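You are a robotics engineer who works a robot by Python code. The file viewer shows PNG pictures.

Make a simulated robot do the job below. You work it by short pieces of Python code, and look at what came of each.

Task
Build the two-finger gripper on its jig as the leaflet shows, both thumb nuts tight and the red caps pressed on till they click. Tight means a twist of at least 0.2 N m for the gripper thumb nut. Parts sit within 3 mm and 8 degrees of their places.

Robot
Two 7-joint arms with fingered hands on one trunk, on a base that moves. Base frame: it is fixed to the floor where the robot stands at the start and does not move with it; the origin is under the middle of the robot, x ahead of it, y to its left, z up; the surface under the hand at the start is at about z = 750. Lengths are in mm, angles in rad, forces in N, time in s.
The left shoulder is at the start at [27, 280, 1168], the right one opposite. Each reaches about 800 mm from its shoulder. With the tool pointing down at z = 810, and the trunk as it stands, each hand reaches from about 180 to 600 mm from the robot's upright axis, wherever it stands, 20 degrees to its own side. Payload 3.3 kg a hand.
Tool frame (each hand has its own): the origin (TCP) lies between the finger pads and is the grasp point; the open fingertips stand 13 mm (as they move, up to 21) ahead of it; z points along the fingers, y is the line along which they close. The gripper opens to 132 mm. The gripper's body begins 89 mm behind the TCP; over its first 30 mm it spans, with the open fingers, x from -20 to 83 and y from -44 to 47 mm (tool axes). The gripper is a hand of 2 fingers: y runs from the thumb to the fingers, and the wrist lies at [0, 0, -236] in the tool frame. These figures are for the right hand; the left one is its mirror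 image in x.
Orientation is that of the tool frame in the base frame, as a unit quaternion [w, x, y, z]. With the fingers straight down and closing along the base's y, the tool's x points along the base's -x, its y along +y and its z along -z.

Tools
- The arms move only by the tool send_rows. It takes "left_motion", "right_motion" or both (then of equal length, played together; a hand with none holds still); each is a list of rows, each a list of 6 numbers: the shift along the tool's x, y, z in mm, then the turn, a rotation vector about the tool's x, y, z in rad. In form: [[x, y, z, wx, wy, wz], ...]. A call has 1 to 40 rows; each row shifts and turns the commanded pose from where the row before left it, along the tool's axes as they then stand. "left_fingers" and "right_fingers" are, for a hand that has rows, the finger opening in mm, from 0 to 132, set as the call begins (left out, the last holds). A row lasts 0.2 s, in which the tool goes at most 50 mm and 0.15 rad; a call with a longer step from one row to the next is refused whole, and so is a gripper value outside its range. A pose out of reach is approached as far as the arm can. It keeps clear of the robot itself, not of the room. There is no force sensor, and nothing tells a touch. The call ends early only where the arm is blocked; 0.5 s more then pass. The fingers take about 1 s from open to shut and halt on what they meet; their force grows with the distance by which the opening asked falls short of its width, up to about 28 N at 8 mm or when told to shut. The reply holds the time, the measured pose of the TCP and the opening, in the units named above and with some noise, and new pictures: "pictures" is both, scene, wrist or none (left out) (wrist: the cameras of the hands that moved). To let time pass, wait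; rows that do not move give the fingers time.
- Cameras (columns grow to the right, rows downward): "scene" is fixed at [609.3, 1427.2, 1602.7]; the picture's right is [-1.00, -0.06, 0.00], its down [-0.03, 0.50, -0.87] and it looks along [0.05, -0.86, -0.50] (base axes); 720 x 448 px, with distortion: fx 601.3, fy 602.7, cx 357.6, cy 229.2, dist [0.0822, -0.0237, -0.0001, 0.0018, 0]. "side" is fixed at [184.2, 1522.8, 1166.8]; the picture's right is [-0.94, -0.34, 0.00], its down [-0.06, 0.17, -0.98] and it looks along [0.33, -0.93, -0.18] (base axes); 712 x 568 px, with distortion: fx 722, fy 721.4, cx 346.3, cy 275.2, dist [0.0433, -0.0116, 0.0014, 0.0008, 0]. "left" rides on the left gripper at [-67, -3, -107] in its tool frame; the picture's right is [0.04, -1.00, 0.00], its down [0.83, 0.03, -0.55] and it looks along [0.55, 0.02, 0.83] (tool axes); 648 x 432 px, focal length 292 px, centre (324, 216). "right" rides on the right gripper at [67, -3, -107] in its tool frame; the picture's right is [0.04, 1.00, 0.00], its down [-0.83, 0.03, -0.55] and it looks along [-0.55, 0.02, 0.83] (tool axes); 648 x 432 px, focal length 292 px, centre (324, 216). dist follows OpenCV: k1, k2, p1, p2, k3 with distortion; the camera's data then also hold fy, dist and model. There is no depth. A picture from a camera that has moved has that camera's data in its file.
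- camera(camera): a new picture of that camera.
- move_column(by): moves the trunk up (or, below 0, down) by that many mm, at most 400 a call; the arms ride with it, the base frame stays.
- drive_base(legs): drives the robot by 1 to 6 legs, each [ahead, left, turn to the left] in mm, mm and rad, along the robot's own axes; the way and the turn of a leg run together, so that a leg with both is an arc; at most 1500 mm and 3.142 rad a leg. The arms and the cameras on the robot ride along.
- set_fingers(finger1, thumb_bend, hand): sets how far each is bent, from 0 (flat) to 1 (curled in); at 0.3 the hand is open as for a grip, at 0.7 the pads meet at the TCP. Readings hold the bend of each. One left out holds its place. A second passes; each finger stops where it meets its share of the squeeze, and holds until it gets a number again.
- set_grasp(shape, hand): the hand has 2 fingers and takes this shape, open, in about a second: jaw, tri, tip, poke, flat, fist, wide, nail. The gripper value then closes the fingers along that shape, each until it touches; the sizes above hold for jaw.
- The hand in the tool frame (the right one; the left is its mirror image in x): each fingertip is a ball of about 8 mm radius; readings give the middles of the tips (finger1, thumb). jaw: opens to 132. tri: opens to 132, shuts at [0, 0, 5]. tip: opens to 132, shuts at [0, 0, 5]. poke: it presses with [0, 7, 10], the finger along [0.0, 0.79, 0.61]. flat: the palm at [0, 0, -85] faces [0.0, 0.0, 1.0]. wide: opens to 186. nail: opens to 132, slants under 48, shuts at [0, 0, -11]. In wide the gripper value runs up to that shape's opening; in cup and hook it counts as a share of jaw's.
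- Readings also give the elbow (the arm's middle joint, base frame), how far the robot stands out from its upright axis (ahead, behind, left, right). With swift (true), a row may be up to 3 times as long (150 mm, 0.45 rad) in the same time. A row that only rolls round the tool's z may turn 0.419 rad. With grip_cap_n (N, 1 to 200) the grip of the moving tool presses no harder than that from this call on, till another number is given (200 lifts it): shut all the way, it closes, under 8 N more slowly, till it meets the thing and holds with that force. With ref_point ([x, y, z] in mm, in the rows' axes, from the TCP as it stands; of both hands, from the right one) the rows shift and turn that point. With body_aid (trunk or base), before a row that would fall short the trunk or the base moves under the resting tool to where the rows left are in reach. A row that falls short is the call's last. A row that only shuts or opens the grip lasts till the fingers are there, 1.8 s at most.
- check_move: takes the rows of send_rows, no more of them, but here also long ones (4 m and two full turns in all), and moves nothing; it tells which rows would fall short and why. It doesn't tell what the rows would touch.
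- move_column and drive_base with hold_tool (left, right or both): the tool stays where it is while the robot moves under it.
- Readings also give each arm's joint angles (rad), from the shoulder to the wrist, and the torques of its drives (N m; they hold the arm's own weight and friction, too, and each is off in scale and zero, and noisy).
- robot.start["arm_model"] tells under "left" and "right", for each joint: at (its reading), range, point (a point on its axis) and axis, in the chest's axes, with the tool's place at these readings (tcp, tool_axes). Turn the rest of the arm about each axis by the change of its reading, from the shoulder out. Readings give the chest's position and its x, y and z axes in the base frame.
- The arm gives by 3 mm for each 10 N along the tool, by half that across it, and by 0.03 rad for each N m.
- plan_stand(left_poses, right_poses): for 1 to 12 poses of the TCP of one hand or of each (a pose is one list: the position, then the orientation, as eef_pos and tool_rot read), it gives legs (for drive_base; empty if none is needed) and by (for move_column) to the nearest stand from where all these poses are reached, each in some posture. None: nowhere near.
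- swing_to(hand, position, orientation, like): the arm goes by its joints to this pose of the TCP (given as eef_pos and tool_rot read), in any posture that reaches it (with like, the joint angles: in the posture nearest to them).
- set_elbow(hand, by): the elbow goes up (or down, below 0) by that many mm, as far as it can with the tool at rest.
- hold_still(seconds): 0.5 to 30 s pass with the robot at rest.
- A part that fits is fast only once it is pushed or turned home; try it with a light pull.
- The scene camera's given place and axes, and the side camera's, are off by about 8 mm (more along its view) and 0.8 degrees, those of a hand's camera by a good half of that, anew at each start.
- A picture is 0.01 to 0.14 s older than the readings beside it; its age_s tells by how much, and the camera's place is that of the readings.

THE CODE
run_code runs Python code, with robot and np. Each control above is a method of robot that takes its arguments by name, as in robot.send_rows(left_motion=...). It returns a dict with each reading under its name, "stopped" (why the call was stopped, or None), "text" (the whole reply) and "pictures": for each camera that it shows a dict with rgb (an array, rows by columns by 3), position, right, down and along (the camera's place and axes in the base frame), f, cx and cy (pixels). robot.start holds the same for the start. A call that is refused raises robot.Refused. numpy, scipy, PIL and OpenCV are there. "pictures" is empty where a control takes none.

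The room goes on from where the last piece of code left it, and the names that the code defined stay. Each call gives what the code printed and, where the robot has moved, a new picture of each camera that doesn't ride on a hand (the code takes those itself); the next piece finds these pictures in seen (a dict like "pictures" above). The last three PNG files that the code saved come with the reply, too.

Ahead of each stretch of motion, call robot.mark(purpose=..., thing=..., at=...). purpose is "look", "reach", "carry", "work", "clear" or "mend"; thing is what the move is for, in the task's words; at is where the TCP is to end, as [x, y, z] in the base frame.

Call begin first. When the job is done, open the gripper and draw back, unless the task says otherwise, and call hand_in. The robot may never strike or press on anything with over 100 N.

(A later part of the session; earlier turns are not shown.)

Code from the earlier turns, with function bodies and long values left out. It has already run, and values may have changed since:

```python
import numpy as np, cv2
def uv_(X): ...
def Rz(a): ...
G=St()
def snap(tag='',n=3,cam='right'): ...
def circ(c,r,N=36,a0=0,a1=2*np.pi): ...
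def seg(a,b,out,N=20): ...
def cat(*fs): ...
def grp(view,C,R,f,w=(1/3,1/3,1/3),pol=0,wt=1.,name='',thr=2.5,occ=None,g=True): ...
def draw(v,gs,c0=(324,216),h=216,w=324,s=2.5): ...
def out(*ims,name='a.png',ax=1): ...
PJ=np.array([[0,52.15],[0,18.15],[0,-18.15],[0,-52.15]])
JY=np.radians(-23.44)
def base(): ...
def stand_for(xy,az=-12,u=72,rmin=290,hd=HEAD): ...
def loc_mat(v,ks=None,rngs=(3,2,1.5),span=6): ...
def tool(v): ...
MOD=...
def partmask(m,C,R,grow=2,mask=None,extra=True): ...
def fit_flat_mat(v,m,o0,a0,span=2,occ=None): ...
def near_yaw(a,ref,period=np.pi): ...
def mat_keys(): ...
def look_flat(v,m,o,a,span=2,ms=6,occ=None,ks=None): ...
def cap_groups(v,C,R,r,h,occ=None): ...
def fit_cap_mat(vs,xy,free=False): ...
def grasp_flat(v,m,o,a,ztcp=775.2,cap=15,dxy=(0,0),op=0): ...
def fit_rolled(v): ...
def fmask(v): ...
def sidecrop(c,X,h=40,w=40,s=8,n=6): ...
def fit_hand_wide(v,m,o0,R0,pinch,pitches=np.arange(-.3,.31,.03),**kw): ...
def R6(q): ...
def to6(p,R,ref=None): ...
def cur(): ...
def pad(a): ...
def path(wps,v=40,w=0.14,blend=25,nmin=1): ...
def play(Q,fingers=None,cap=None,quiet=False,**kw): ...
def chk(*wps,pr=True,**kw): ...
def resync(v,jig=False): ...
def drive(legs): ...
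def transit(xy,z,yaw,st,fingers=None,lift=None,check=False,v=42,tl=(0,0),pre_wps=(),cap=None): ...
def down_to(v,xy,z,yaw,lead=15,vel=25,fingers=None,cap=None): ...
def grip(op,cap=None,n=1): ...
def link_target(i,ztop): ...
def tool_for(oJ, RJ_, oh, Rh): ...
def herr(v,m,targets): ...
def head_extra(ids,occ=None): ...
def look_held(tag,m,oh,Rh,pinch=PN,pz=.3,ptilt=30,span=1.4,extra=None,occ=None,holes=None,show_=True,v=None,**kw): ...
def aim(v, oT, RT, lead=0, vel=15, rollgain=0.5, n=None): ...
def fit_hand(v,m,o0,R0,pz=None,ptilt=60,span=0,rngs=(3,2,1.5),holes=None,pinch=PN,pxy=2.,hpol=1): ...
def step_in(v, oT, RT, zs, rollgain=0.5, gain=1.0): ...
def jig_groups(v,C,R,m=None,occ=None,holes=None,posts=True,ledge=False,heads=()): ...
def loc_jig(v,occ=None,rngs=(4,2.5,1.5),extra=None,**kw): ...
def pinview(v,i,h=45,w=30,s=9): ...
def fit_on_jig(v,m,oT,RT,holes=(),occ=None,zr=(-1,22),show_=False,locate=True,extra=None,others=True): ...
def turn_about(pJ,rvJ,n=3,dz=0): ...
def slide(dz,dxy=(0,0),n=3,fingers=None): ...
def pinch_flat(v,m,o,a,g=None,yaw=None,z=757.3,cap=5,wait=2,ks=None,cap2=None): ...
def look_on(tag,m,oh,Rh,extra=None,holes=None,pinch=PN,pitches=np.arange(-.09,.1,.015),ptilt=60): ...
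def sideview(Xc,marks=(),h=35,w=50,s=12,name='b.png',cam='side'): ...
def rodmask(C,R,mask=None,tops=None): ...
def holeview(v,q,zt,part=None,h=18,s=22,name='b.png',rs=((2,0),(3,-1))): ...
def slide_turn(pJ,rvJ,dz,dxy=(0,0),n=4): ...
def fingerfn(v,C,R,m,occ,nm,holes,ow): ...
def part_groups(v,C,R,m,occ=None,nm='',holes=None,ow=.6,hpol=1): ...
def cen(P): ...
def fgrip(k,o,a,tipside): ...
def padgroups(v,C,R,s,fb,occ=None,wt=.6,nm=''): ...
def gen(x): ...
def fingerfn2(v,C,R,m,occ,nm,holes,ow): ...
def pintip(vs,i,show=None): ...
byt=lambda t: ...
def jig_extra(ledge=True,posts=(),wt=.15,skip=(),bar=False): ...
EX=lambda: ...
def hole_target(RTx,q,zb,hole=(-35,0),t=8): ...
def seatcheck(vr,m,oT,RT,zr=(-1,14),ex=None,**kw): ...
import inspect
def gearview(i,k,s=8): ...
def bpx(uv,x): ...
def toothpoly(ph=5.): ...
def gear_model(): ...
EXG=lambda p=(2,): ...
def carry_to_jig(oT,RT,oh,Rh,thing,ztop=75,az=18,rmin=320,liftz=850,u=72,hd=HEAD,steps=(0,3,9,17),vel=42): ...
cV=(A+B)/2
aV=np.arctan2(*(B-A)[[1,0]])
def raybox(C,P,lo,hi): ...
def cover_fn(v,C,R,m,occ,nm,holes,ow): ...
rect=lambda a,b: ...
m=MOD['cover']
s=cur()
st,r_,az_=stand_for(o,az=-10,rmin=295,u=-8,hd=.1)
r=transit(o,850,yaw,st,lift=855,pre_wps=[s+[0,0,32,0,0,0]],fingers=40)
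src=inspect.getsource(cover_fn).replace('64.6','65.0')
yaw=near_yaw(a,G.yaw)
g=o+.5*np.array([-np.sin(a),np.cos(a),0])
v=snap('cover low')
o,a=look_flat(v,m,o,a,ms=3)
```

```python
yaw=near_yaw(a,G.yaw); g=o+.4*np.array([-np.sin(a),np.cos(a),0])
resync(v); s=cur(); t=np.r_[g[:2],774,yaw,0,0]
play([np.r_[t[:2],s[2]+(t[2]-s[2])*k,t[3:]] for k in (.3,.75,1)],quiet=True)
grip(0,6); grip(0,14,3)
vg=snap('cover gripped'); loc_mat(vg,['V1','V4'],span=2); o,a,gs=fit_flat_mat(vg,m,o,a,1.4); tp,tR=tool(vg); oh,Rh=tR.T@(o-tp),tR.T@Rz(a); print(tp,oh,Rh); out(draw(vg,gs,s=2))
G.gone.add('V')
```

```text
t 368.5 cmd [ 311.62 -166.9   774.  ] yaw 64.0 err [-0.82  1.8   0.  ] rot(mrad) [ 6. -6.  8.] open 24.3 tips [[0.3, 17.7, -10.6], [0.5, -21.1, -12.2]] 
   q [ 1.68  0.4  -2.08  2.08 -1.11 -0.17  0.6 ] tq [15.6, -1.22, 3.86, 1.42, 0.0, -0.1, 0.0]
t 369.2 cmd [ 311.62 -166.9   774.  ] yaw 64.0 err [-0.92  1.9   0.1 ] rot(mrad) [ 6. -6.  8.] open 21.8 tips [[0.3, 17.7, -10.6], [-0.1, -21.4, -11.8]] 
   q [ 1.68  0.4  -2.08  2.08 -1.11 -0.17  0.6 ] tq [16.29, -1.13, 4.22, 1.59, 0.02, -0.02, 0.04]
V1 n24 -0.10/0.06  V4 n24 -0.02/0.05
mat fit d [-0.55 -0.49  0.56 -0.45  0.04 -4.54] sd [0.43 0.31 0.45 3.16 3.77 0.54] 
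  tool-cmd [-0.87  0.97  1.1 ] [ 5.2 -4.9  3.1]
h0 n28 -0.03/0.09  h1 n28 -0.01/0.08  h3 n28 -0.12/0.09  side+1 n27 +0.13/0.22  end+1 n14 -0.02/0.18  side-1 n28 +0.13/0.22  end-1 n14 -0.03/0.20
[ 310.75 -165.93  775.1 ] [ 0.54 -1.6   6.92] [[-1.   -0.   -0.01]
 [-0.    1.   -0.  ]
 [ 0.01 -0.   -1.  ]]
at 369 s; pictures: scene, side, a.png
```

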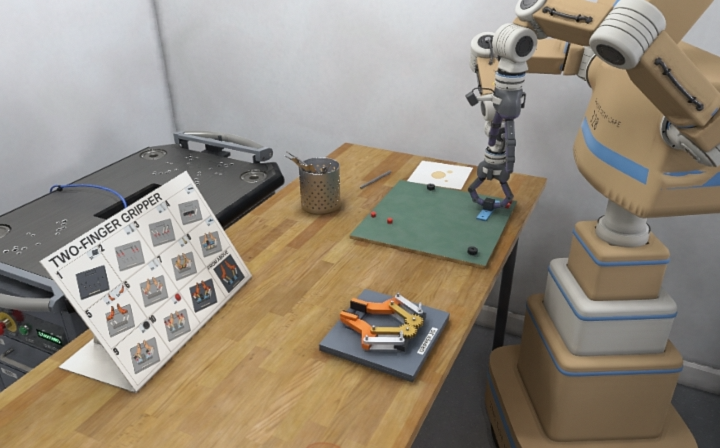

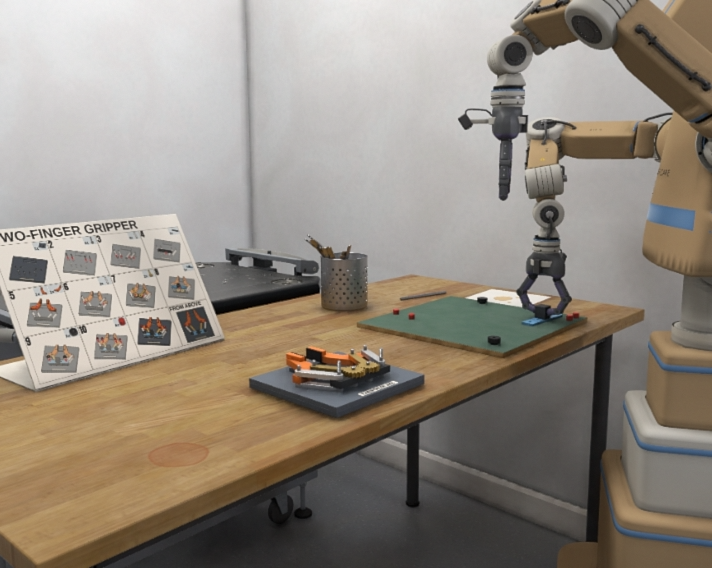

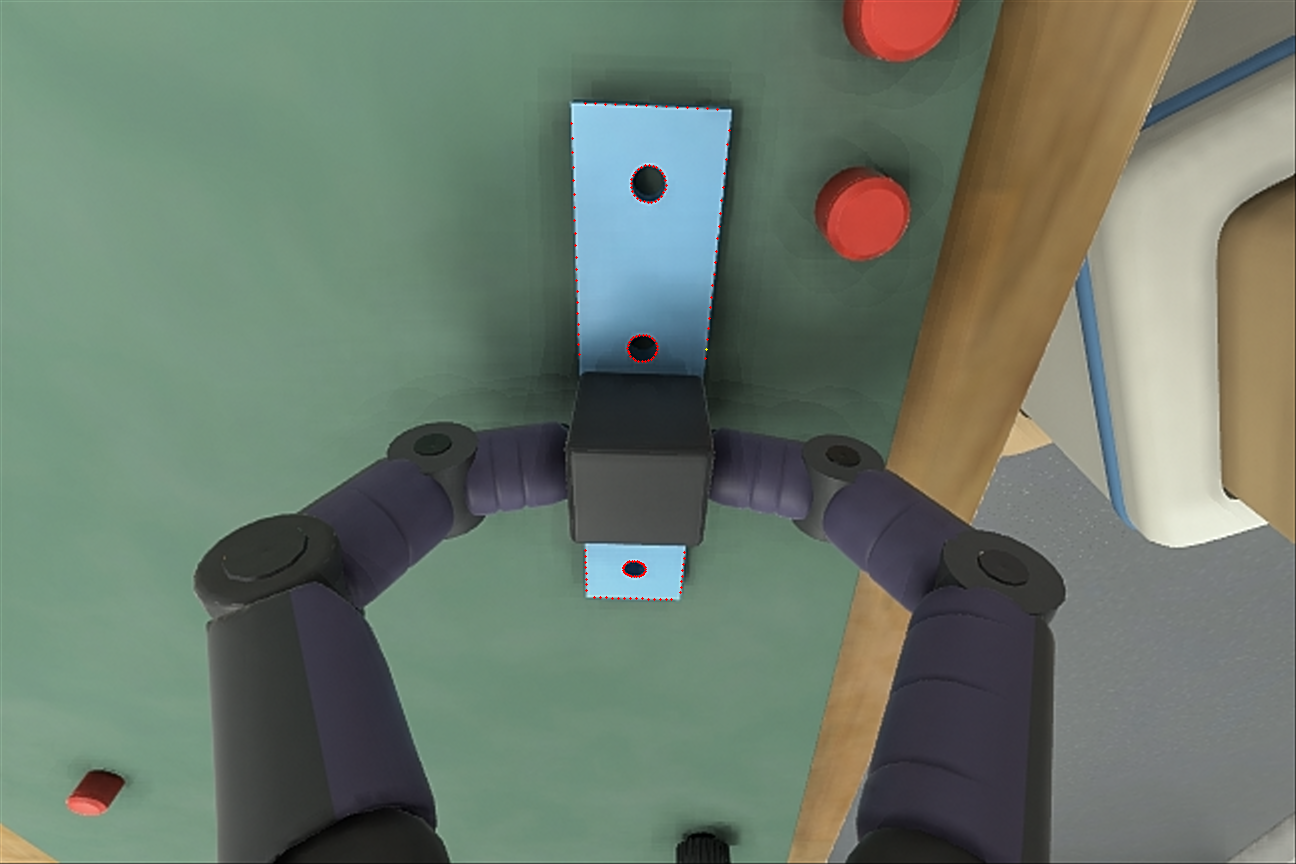

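```python
oT,RT=np.array([0,0,35.]),Rz(np.pi/2); PC=np.array([0,0,-10.])
G.zp=(6.9,.6); G.rollsd=25
r=carry_to_jig(oT,RT,oh,Rh,'cover',ztop=78,liftz=862)
if r:
    v=snap('cover above jig'); oh,Rh=fit_hand_wide(v,m,oh,Rh,PC,pitches=np.arange(-.09,.1,.03))
    v,oh,Rh=look_held('',m,oh,Rh,pinch=PC,extra=EXG(()),v=v,span=0)
    E=herr(v,m,[PJ[3],PJ[2],PJ[1],PJ[0]])
```

```text
stand [257.25 415.31   0.3 ] 320 36.694716869962214 q [554.41 415.78 854.92   1.16   0.    -0.01]
base [260.2  420.1    0.29] None
t 375.4 cmd [557.44 417.03 854.92] yaw 66.0 err [-2.74 -1.23  0.58] rot(mrad) [3. 3. 8.] open 21.8 tips [[0.3, 17.7, -10.6], [-0.4, -20.5, -11.5]] 
   q [ 1.85  0.08 -1.88  2.08 -1.2   0.07  1.11] tq [15.21, -0.43, 4.36, -0.36, 0.0, 0.04, -0.01]
coarse 100.0040279915533 0.0 [ 0.    0.   -0.01]
h0 n28 -0.00/0.16  h1 n27 +0.01/0.26  h3 n28 -0.07/0.08  side+1 n28 +0.12/0.18  end+1 n14 -0.05/0.13  side-1 n27 +0.10/0.20  end-1 n12 -0.14/0.30
in hand o [ 0.48 -1.52  7.09] zp 7.08 pitch -4 roll -10 change [-0.02 -0.05  0.16] [-7.4 -2.6 -0.3]
h0 n28 -0.00/0.16  h1 n27 +0.01/0.26  h3 n28 -0.07/0.08  side+1 n28 +0.12/0.18  end+1 n14 -0.05/0.13  side-1 n27 +0.10/0.20  end-1 n12 -0.14/0.30
in hand o [ 0.48 -1.52  7.09] zp 7.08 pitch -4 roll -10 change [-0. -0.  0.] [-0. -0.  0.]
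e-x n39 -0.00/0.08  e+x n31 -0.00/0.09  e+y n8 -0.02/0.07  lab n32 -0.04/0.26  ledge n11 -0.30/0.18  pl0 n12 +0.60/0.12  pl1 n6 -0.38/0.08  pl5 n56 +0.13/0.17  pl6 n71 +0.28/0.54  pl8 n35 -0.24/0.31  pl9 n20 +1.02/0.11  pl10 n49 +0.17/0.16
jig fit d [-0.5  -2.35 -0.07  2.04 -2.61 -0.01] sd [0.25 0.18 0.14 0.83 1.06 0.57] 
  tcpJ [-1.3  -1.47 85.72] tool-cmd [-3.52 -3.17  0.8 ] [ 3.4 -1.   6.8]
hole bottoms - pins: [[-0.07, -1.83, 71.51], [0.09, -1.84, 71.71], [0.26, -1.84, 71.94], [0.42, -1.84, 72.15]] tilt mrad [6. 8.]
at 375 s; pictures: scene, side, a.png
```

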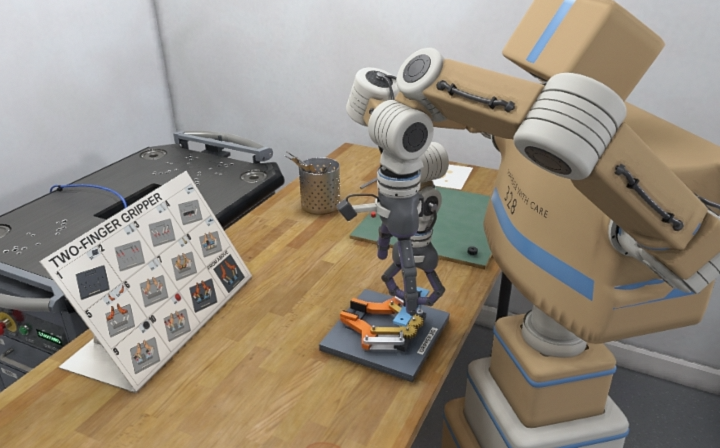

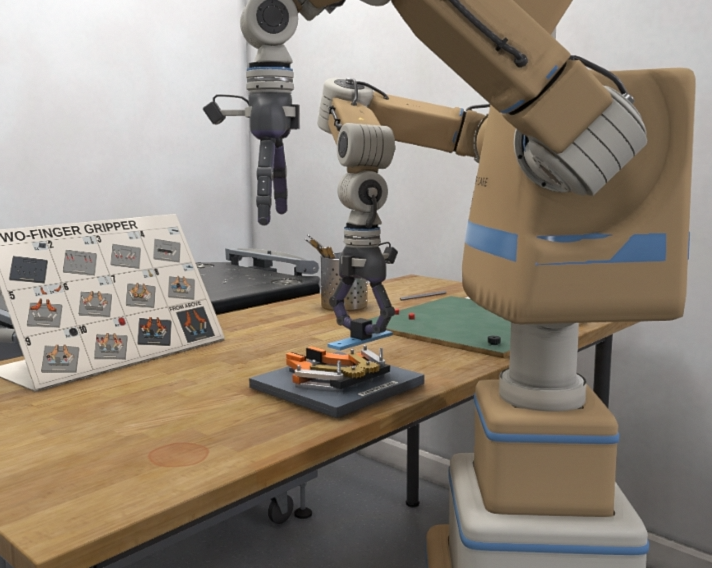

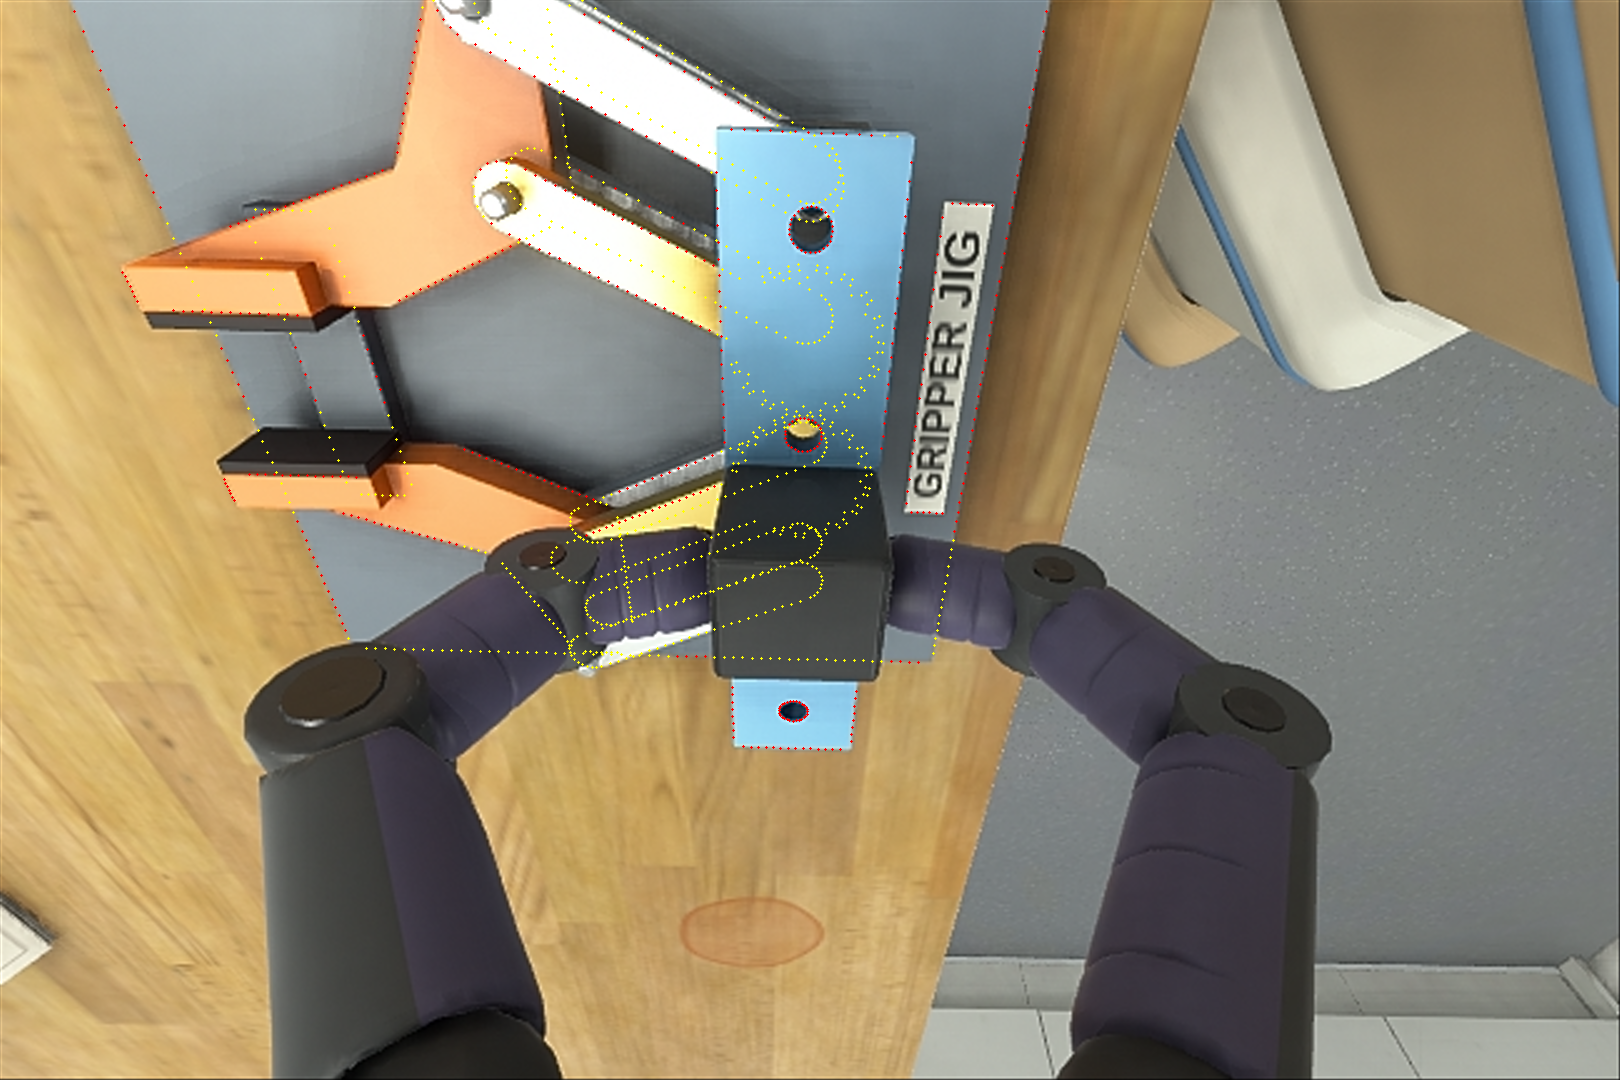

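```python
PP=[PJ[3],PJ[2],PJ[1],PJ[0]]
aim(v,np.r_[0,0,60.],RT,lead=8,vel=9)
v,oh,Rh=look_held('cover near',m,oh,Rh,pinch=PC,extra=EXG(()))
E=herr(v,m,PP); holeview(v,PJ[3],50,(m,0))
```

```text
t 376.9 cmd [554.44 415.72 837.09] yaw 66.7 err [ 1.86  1.38 -0.59] rot(mrad) [-4.  7. -4.] open 21.8 tips [[0.3, 17.7, -10.6], [-0.4, -20.5, -11.5]] 
   q [ 1.81  0.05 -1.92  2.03 -1.19  0.04  1.08] tq [16.33, -0.35, 4.28, -0.11, -0.03, 0.08, -0.03]
h0 n28 +0.02/0.12  h1 n28 -0.03/0.14  h3 n28 -0.07/0.11  side+1 n28 +0.06/0.18  end+1 n14 -0.05/0.14  side-1 n26 -0.01/0.17  end-1 n14 -0.02/0.49
in hand o [ 0.53 -1.5   6.96] zp 6.95 pitch -5 roll -8 change [ 0.03  0.05 -0.13] [ 2.   1.3 -0.2]
e-x n39 -0.01/0.09  e+x n27 +0.04/0.09  e+y n11 -0.08/0.13  lab n25 +0.11/0.32  ledge n11 -0.13/0.34  pl0 n13 +0.67/0.11  pl1 n12 -0.37/0.11  pl5 n56 +0.12/0.18  pl6 n69 +0.22/0.60  pl7 n14 +0.00/0.08  pl8 n32 -0.16/0.53  pl9 n1 +0.98/0.00  pl10 n49 +0.14/0.18
jig fit d [-0.99 -1.17 -0.11  1.62 -1.13 -1.29] sd [0.21 0.15 0.13 0.75 0.95 0.53] 
  tcpJ [-0.95  1.7  67.14] tool-cmd [1.06 0.91 0.05] [-3.2  3.9 -4.5]
hole bottoms - pins: [[0.32, 1.13, 53.68], [0.47, 1.13, 53.49], [0.63, 1.13, 53.28], [0.77, 1.13, 53.09]] tilt mrad [-6.  4.]
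at 377 s; pictures: scene, side, a.png, b.png
```

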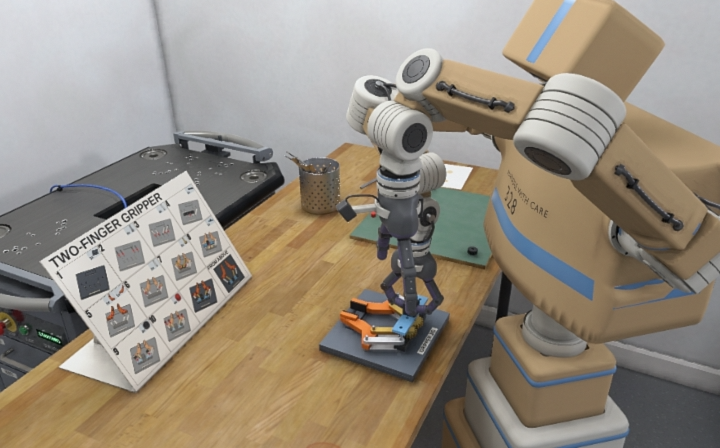

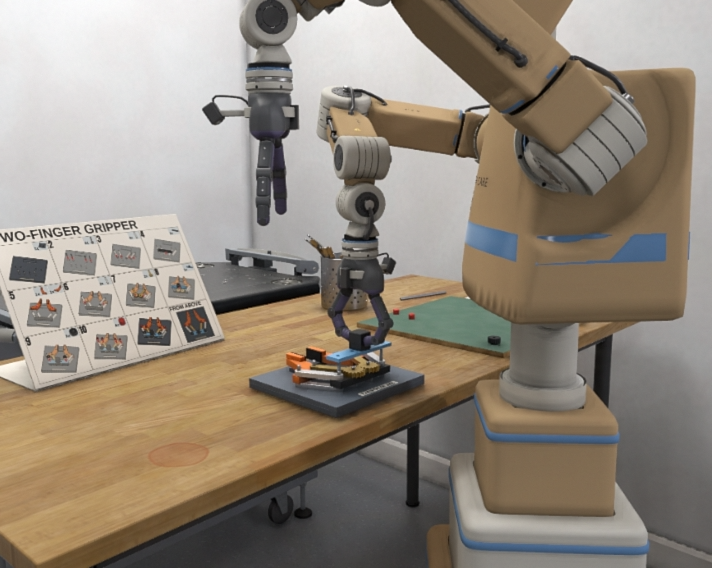

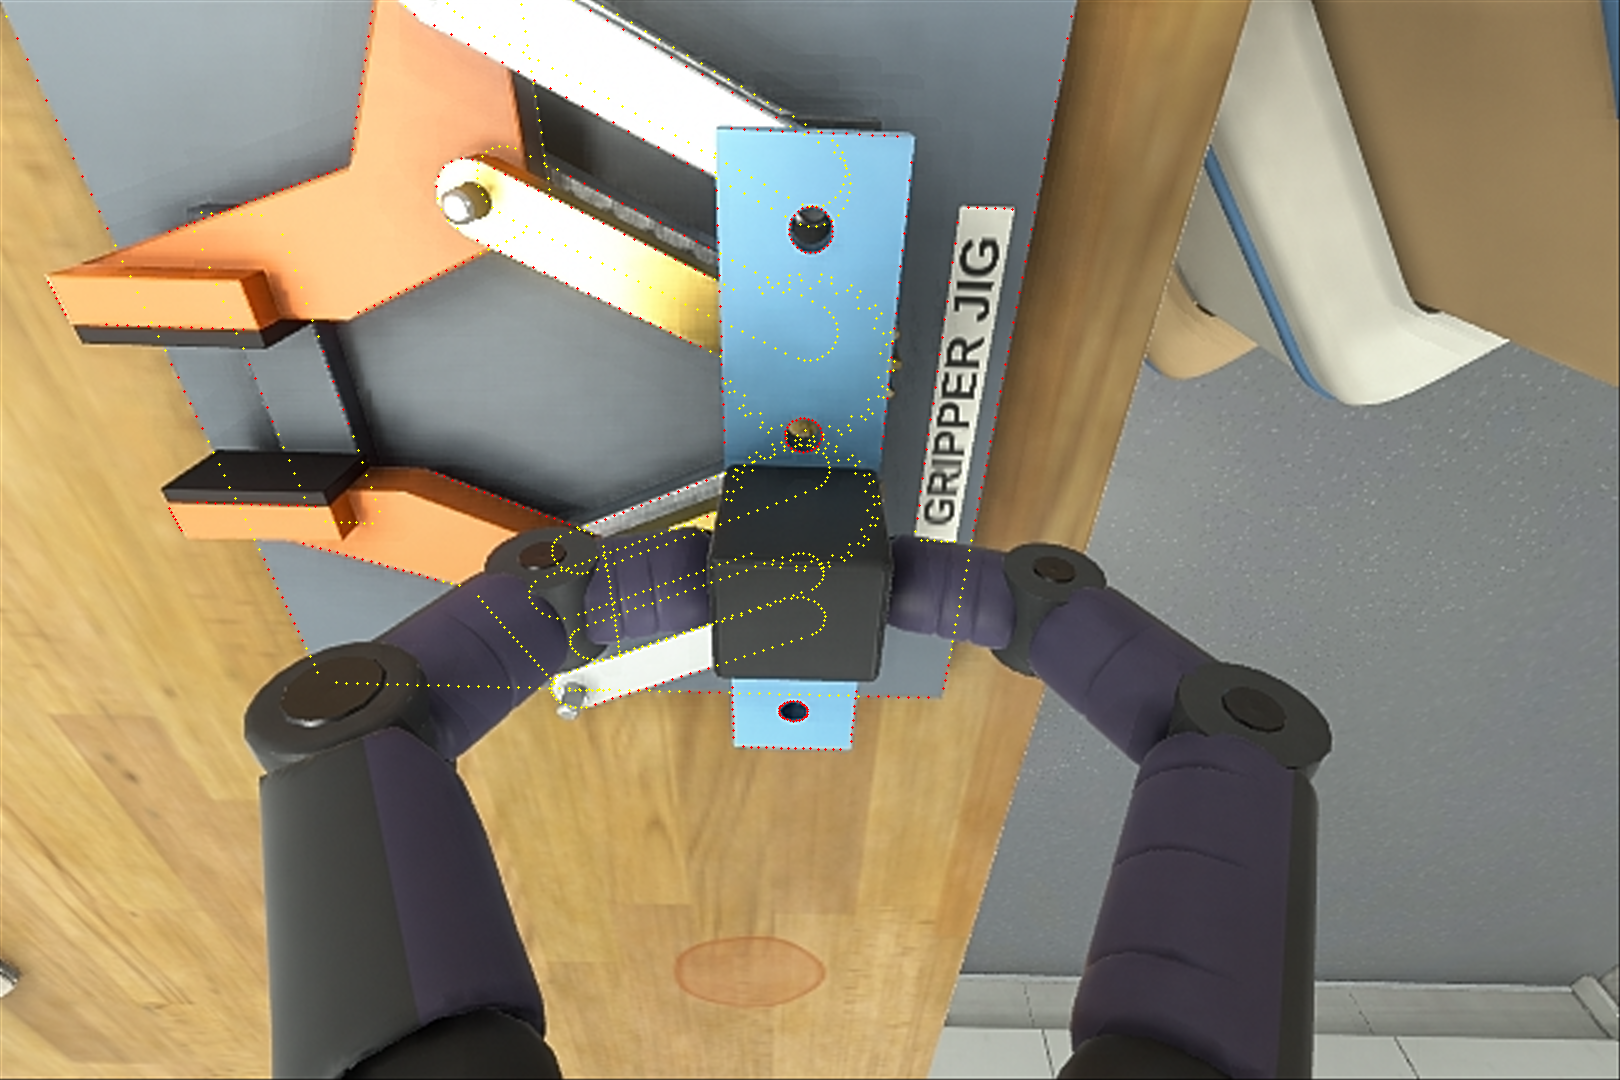

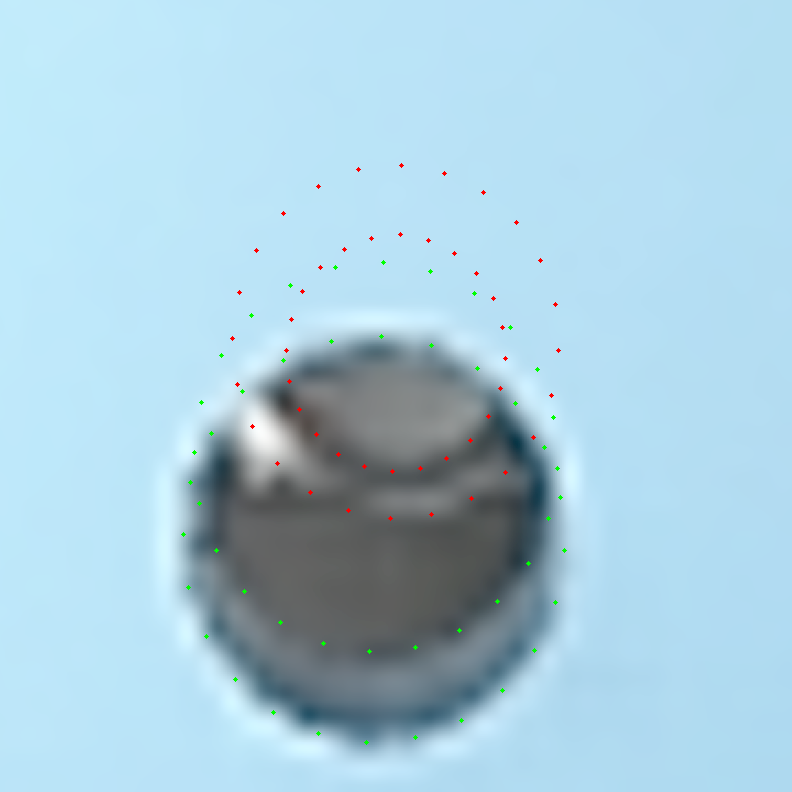

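```python
step_in(v,np.r_[0,0,60.],RT,[59.2,58.0],gain=.8)
v,oh,Rh=look_held('cover near2',m,oh,Rh,pinch=PC,extra=EXG(()),show_=False,holes=[1,3])
E=herr(v,m,PP); holeview(v,PJ[3],50,(m,0))
```

```text
t 377.6 cmd [554.68 415.93 834.95] yaw 66.6 err [ 2.02  1.77 -1.45] rot(mrad) [ 4. -2.  6.] open 21.8 tips [[0.3, 17.7, -10.6], [-0.4, -20.5, -11.5]] 
   q [ 1.8   0.06 -1.92  2.05 -1.18  0.01  1.08] tq [15.05, 0.16, 4.58, 0.34, 0.09, -0.05, 0.03]
h1 n28 -0.01/0.12  h3 n28 -0.07/0.07  side+1 n28 +0.07/0.20  end+1 n14 -0.05/0.13  side-1 n26 +0.04/0.17  end-1 n14 -0.22/0.24
in hand o [ 0.5  -1.53  7.01] zp 7.00 pitch -5 roll -9 change [-0.02 -0.05  0.05] [-1.4 -0.5  0.2]
e-x n40 -0.01/0.09  e+x n25 -0.02/0.16  e+y n10 -0.08/0.18  lab n24 -0.05/0.24  ledge n12 -0.28/0.38  pl0 n12 +0.73/0.10  pl1 n4 -0.31/0.10  pl5 n55 +0.14/0.17  pl6 n70 +0.16/0.63  pl7 n14 -0.10/0.14  pl8 n31 -0.20/0.56  pl10 n50 +0.23/0.14
jig fit d [-1.08 -2.77  0.41  2.79 -0.48 -0.62] sd [0.21 0.14 0.12 0.74 0.93 0.52] 
  tcpJ [-1.27  0.78 64.63] tool-cmd [ 0.16 -0.01 -0.32] [ 5.4 -3.4  5.3]
hole bottoms - pins: [[0.5, 0.4, 50.53], [0.36, 0.4, 50.72], [0.21, 0.4, 50.93], [0.07, 0.4, 51.12]] tilt mrad [6. 3.]
at 378 s; pictures: scene, side, b.png
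```

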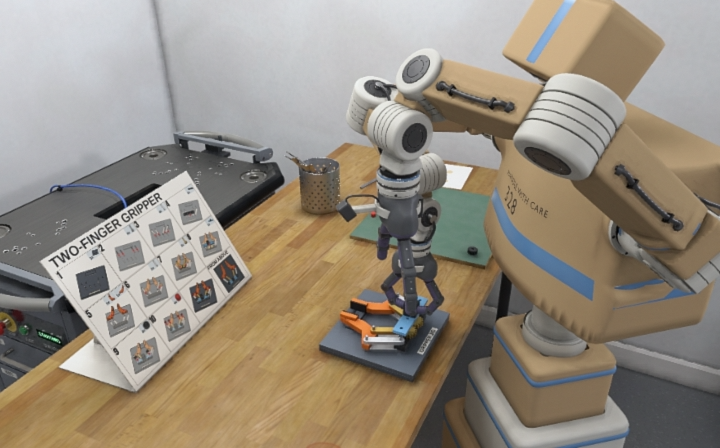

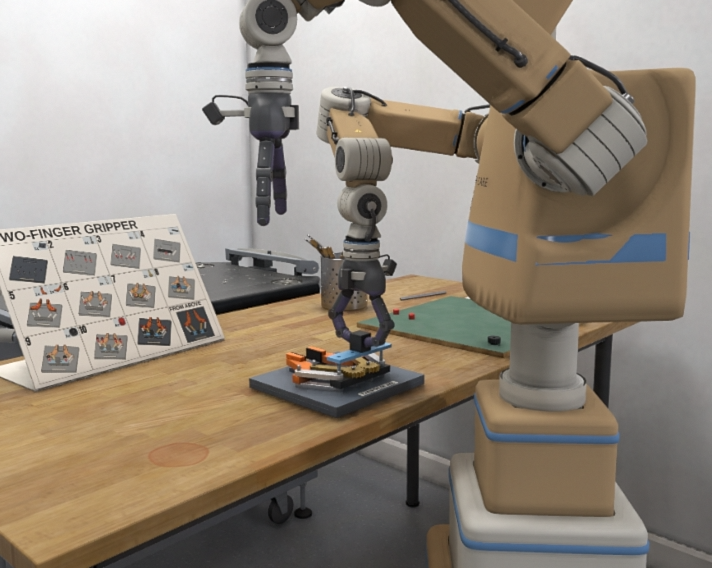

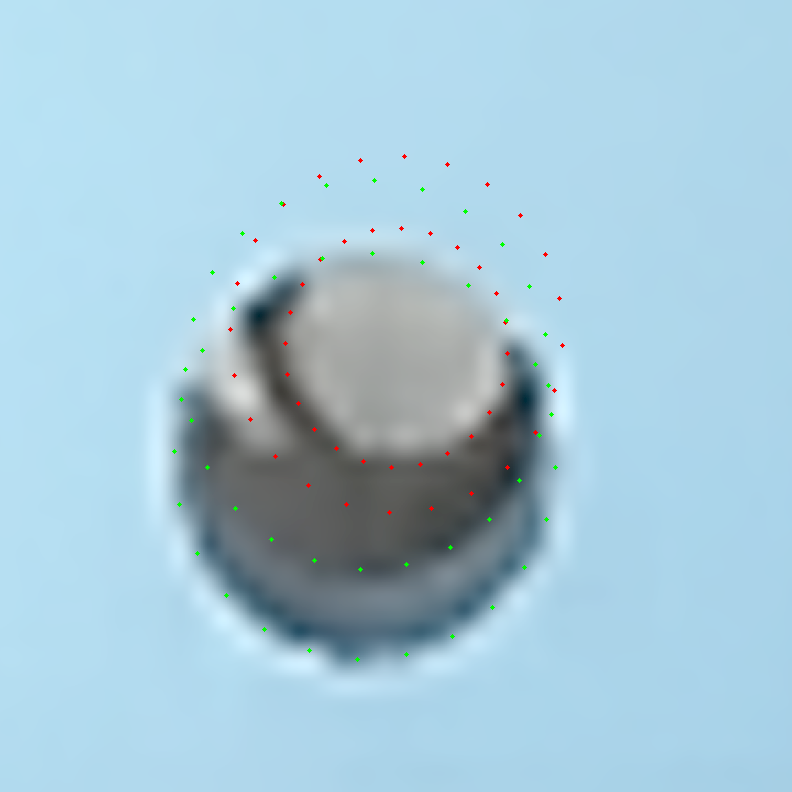

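```python
resync(v,True); s=cur(); d=Rz(JY)@np.r_[-.3,-.45,0]
play([s+np.r_[d[:2],z_,0,0,0] for z_ in (-.5,-2.5,-5)])
v,oh,Rh=look_on('cover enter',m,oh,Rh,extra=EXG(()),holes=[1],pinch=PC,pitches=np.arange(-.06,.061,.015))
E=herr(v,m,PP); holeview(v,PJ[3],50,(m,0))
```

```text
t 378.5 cmd [554.39 415.62 829.63] yaw 66.9 err [ 1.11  2.48 -1.13] rot(mrad) [1. 1. 1.] open 21.7 tips [[0.3, 17.7, -10.6], [-0.4, -20.5, -11.5]] 
   q [ 1.79  0.06 -1.93  2.04 -1.18 -0.    1.08] tq [15.42, -0.88, 4.54, 0.08, 0.07, -0.08, 0.01]
coarse 106.41098045223603 0.0 [ 0.    0.   -0.01]
h1 n28 +0.01/0.13  side+1 n28 +0.10/0.17  end+1 n14 -0.01/0.17  side-1 n26 +0.05/0.16  end-1 n14 -0.13/0.54
in hand o [ 0.48 -1.51  6.89] zp 6.89 pitch -1 roll 3 change [ 0.04  0.22 -0.11] [11.9 -3.8  0. ]
h1 n28 +0.01/0.13  side+1 n28 +0.10/0.17  end+1 n14 -0.01/0.17  side-1 n26 +0.05/0.16  end-1 n14 -0.13/0.54
in hand o [ 0.48 -1.51  6.89] zp 6.89 pitch -1 roll 3 change [0. 0. 0.] [ 0.2 -0.  -0. ]
e-x n39 -0.03/0.12  e+x n23 +0.02/0.14  e+y n11 -0.02/0.17  lab n24 -0.07/0.24  ledge n12 -0.21/0.44  pl0 n12 +0.75/0.06  pl5 n49 +0.06/0.17  pl6 n70 +0.14/0.62  pl7 n29 +0.13/0.19  pl8 n32 -0.29/0.59  pl10 n47 +0.22/0.13
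jig fit d [-0.59 -3.21  0.79  1.05 -0.93 -1.22] sd [0.2  0.13 0.12 0.72 0.9  0.51] 
  tcpJ [-1.85  0.   59.72] tool-cmd [-0.38 -0.19  0.09] [ 0.8 -0.2 -0.5]
hole bottoms - pins: [[-0.03, -0.32, 45.5], [-0.16, -0.32, 45.86], [-0.29, -0.32, 46.23], [-0.42, -0.32, 46.58]] tilt mrad [10. -9.]
at 379 s; pictures: scene, side, a.png, b.png
```

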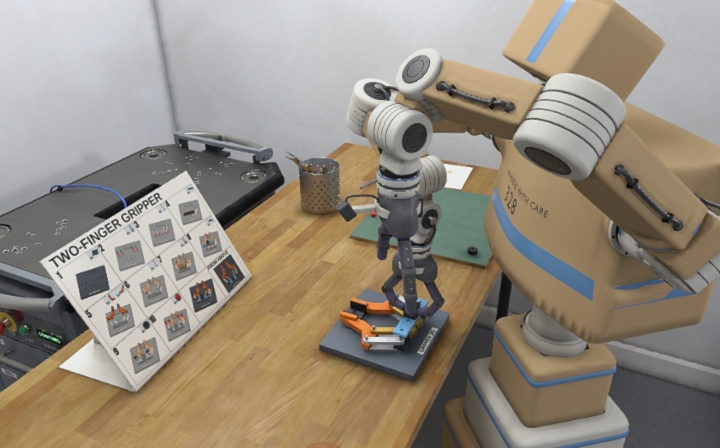

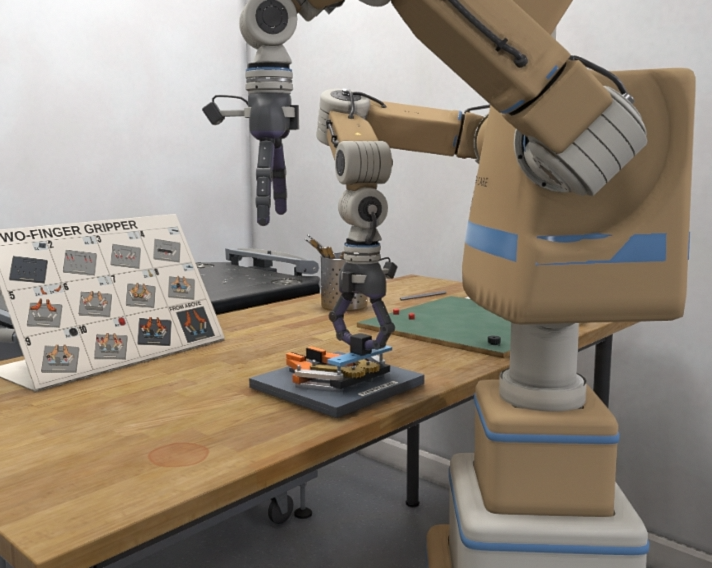

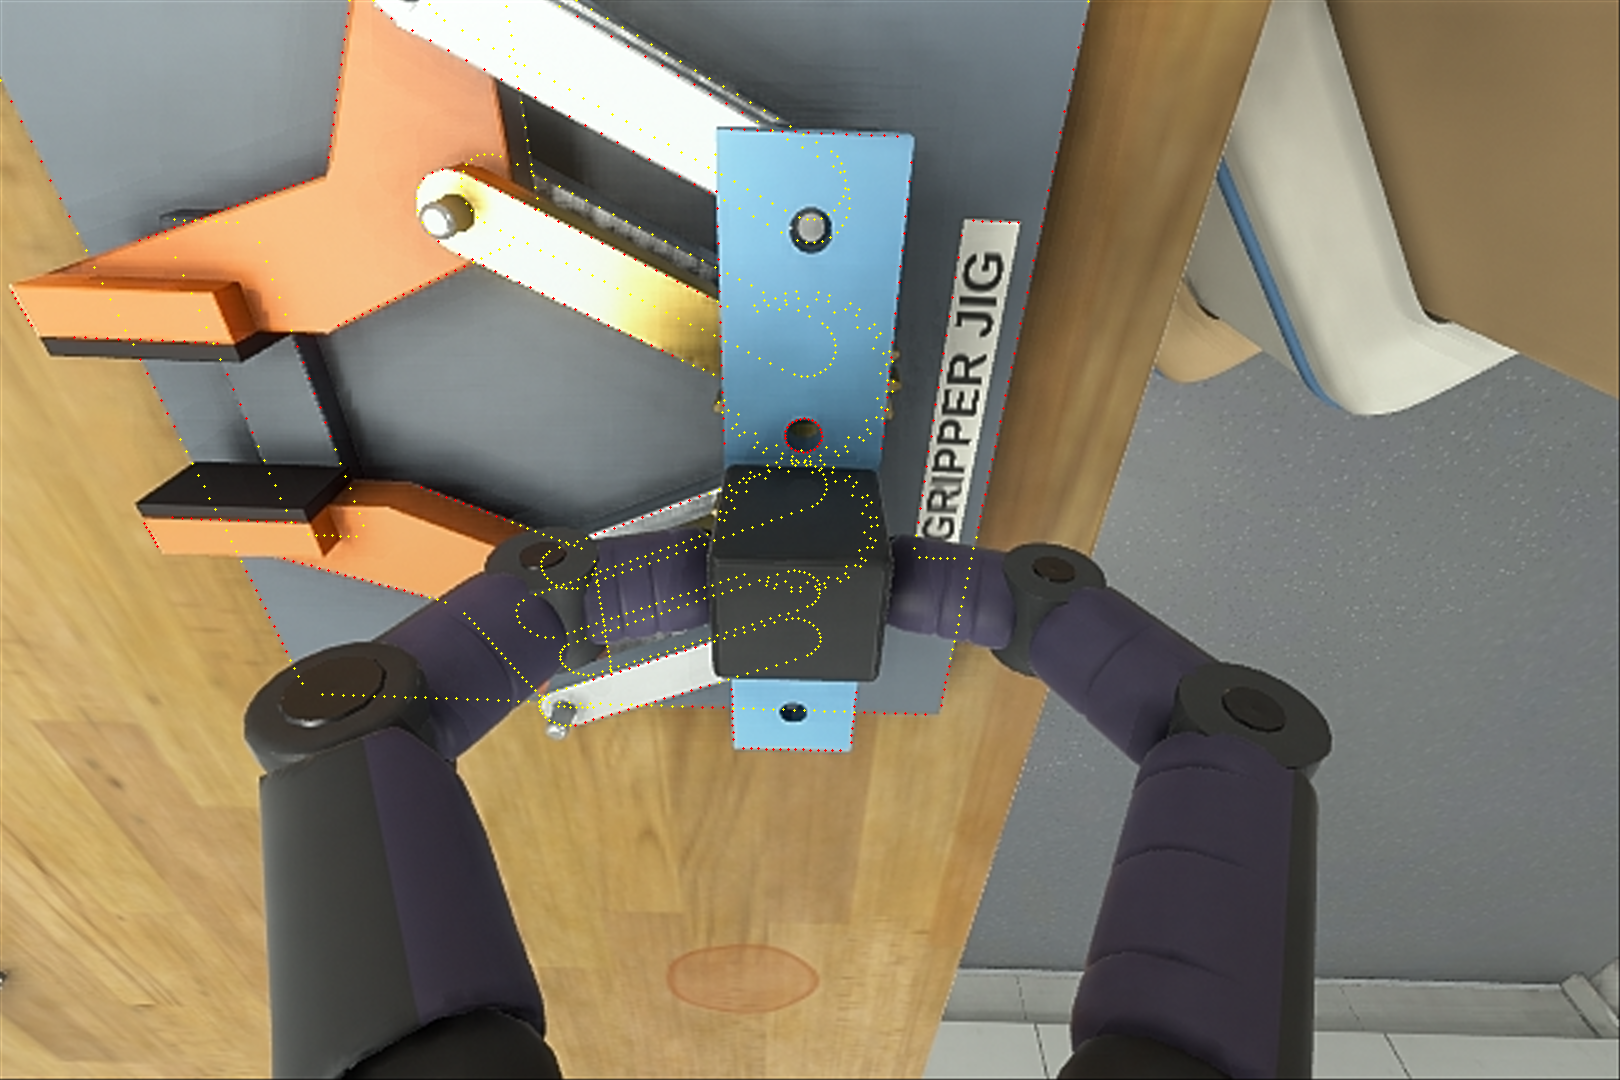

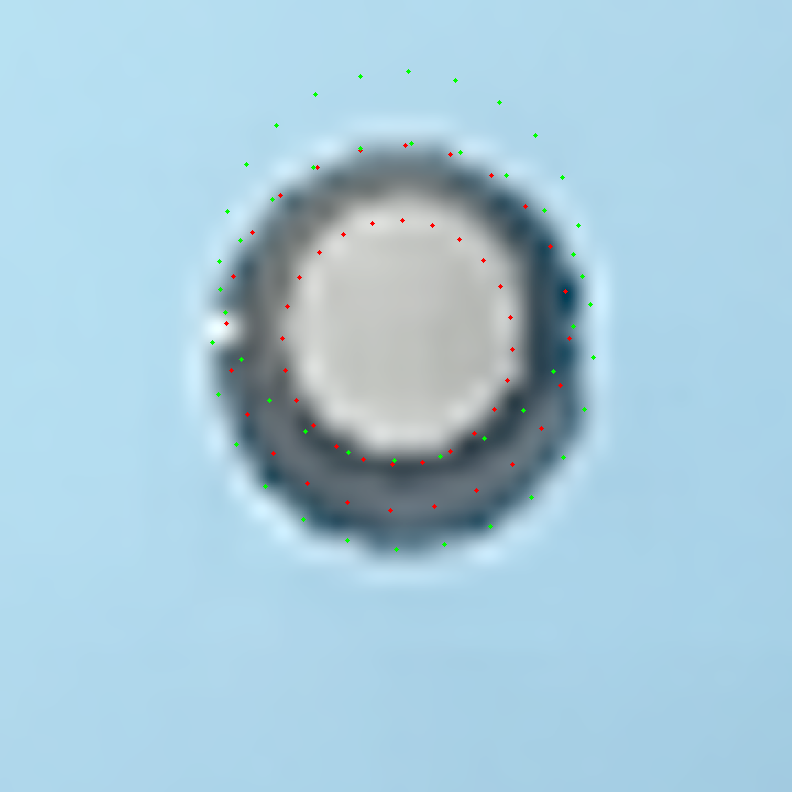

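```python
resync(v,True); slide(-11.5,(.15,.15),n=4)
v,oh,Rh=look_on('cover slide',m,oh,Rh,extra=EXG(()),holes=[1],pinch=PC,pitches=np.arange(-.06,.061,.015))
E=herr(v,m,PP); holeview(v,PJ[2],33,(m,1))
```

```text
t 379.8 cmd [554.2  415.5  818.22] yaw 66.9 err [ 2.7   3.1  -0.42] rot(mrad) [0. 1. 2.] open 19.7 tips [[-0.2, 16.4, -11.2], [-0.4, -20.5, -11.5]] 
   q [ 1.76  0.05 -1.95  2.03 -1.17 -0.03  1.07] tq [16.09, -0.09, 4.48, 0.91, 0.03, -0.06, 0.01]
coarse 61.48982816781912 0.015 [ 0.7  -0.7  -0.01]
h1 n28 -0.09/0.13  side+1 n27 +0.06/0.24  end+1 n14 -0.12/0.26  side-1 n25 +0.05/0.21  end-1 n14 -0.24/0.27
in hand o [ 0.55 -1.99  8.76] zp 8.74 pitch 3 roll -12 change [-0.56 -0.03  1.83] [-14.8 -18.8   0.3]
h1 n28 -0.09/0.13  side+1 n27 +0.06/0.24  end+1 n14 -0.12/0.26  side-1 n25 +0.05/0.21  end-1 n14 -0.24/0.27
in hand o [ 0.55 -1.99  8.76] zp 8.74 pitch 3 roll -12 change [-0.  0.  0.] [ 0. -0. -0.]
e-x n41 -0.01/0.09  e+x n16 -0.05/0.13  e+y n11 -0.00/0.10  lab n22 +0.02/0.12  ledge n12 -0.22/0.40  pl5 n44 +0.10/0.26  pl6 n64 +0.20/0.53  pl7 n34 +0.05/0.29  pl8 n30 -0.04/0.32  pl10 n53 +0.20/0.24
jig fit d [-1.37 -3.54  0.4   1.36 -0.86 -1.24] sd [0.17 0.12 0.12 0.72 0.83 0.48] 
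  tcpJ [-2.    0.11 48.49] tool-cmd [-0.29  0.09  0.26] [ 0.  -0.   0.4]
hole bottoms - pins: [[0.22, -0.22, 32.2], [0.09, -0.22, 32.68], [-0.06, -0.23, 33.19], [-0.2, -0.23, 33.67]] tilt mrad [14.  5.]
at 380 s; pictures: scene, side, a.png, b.png
```

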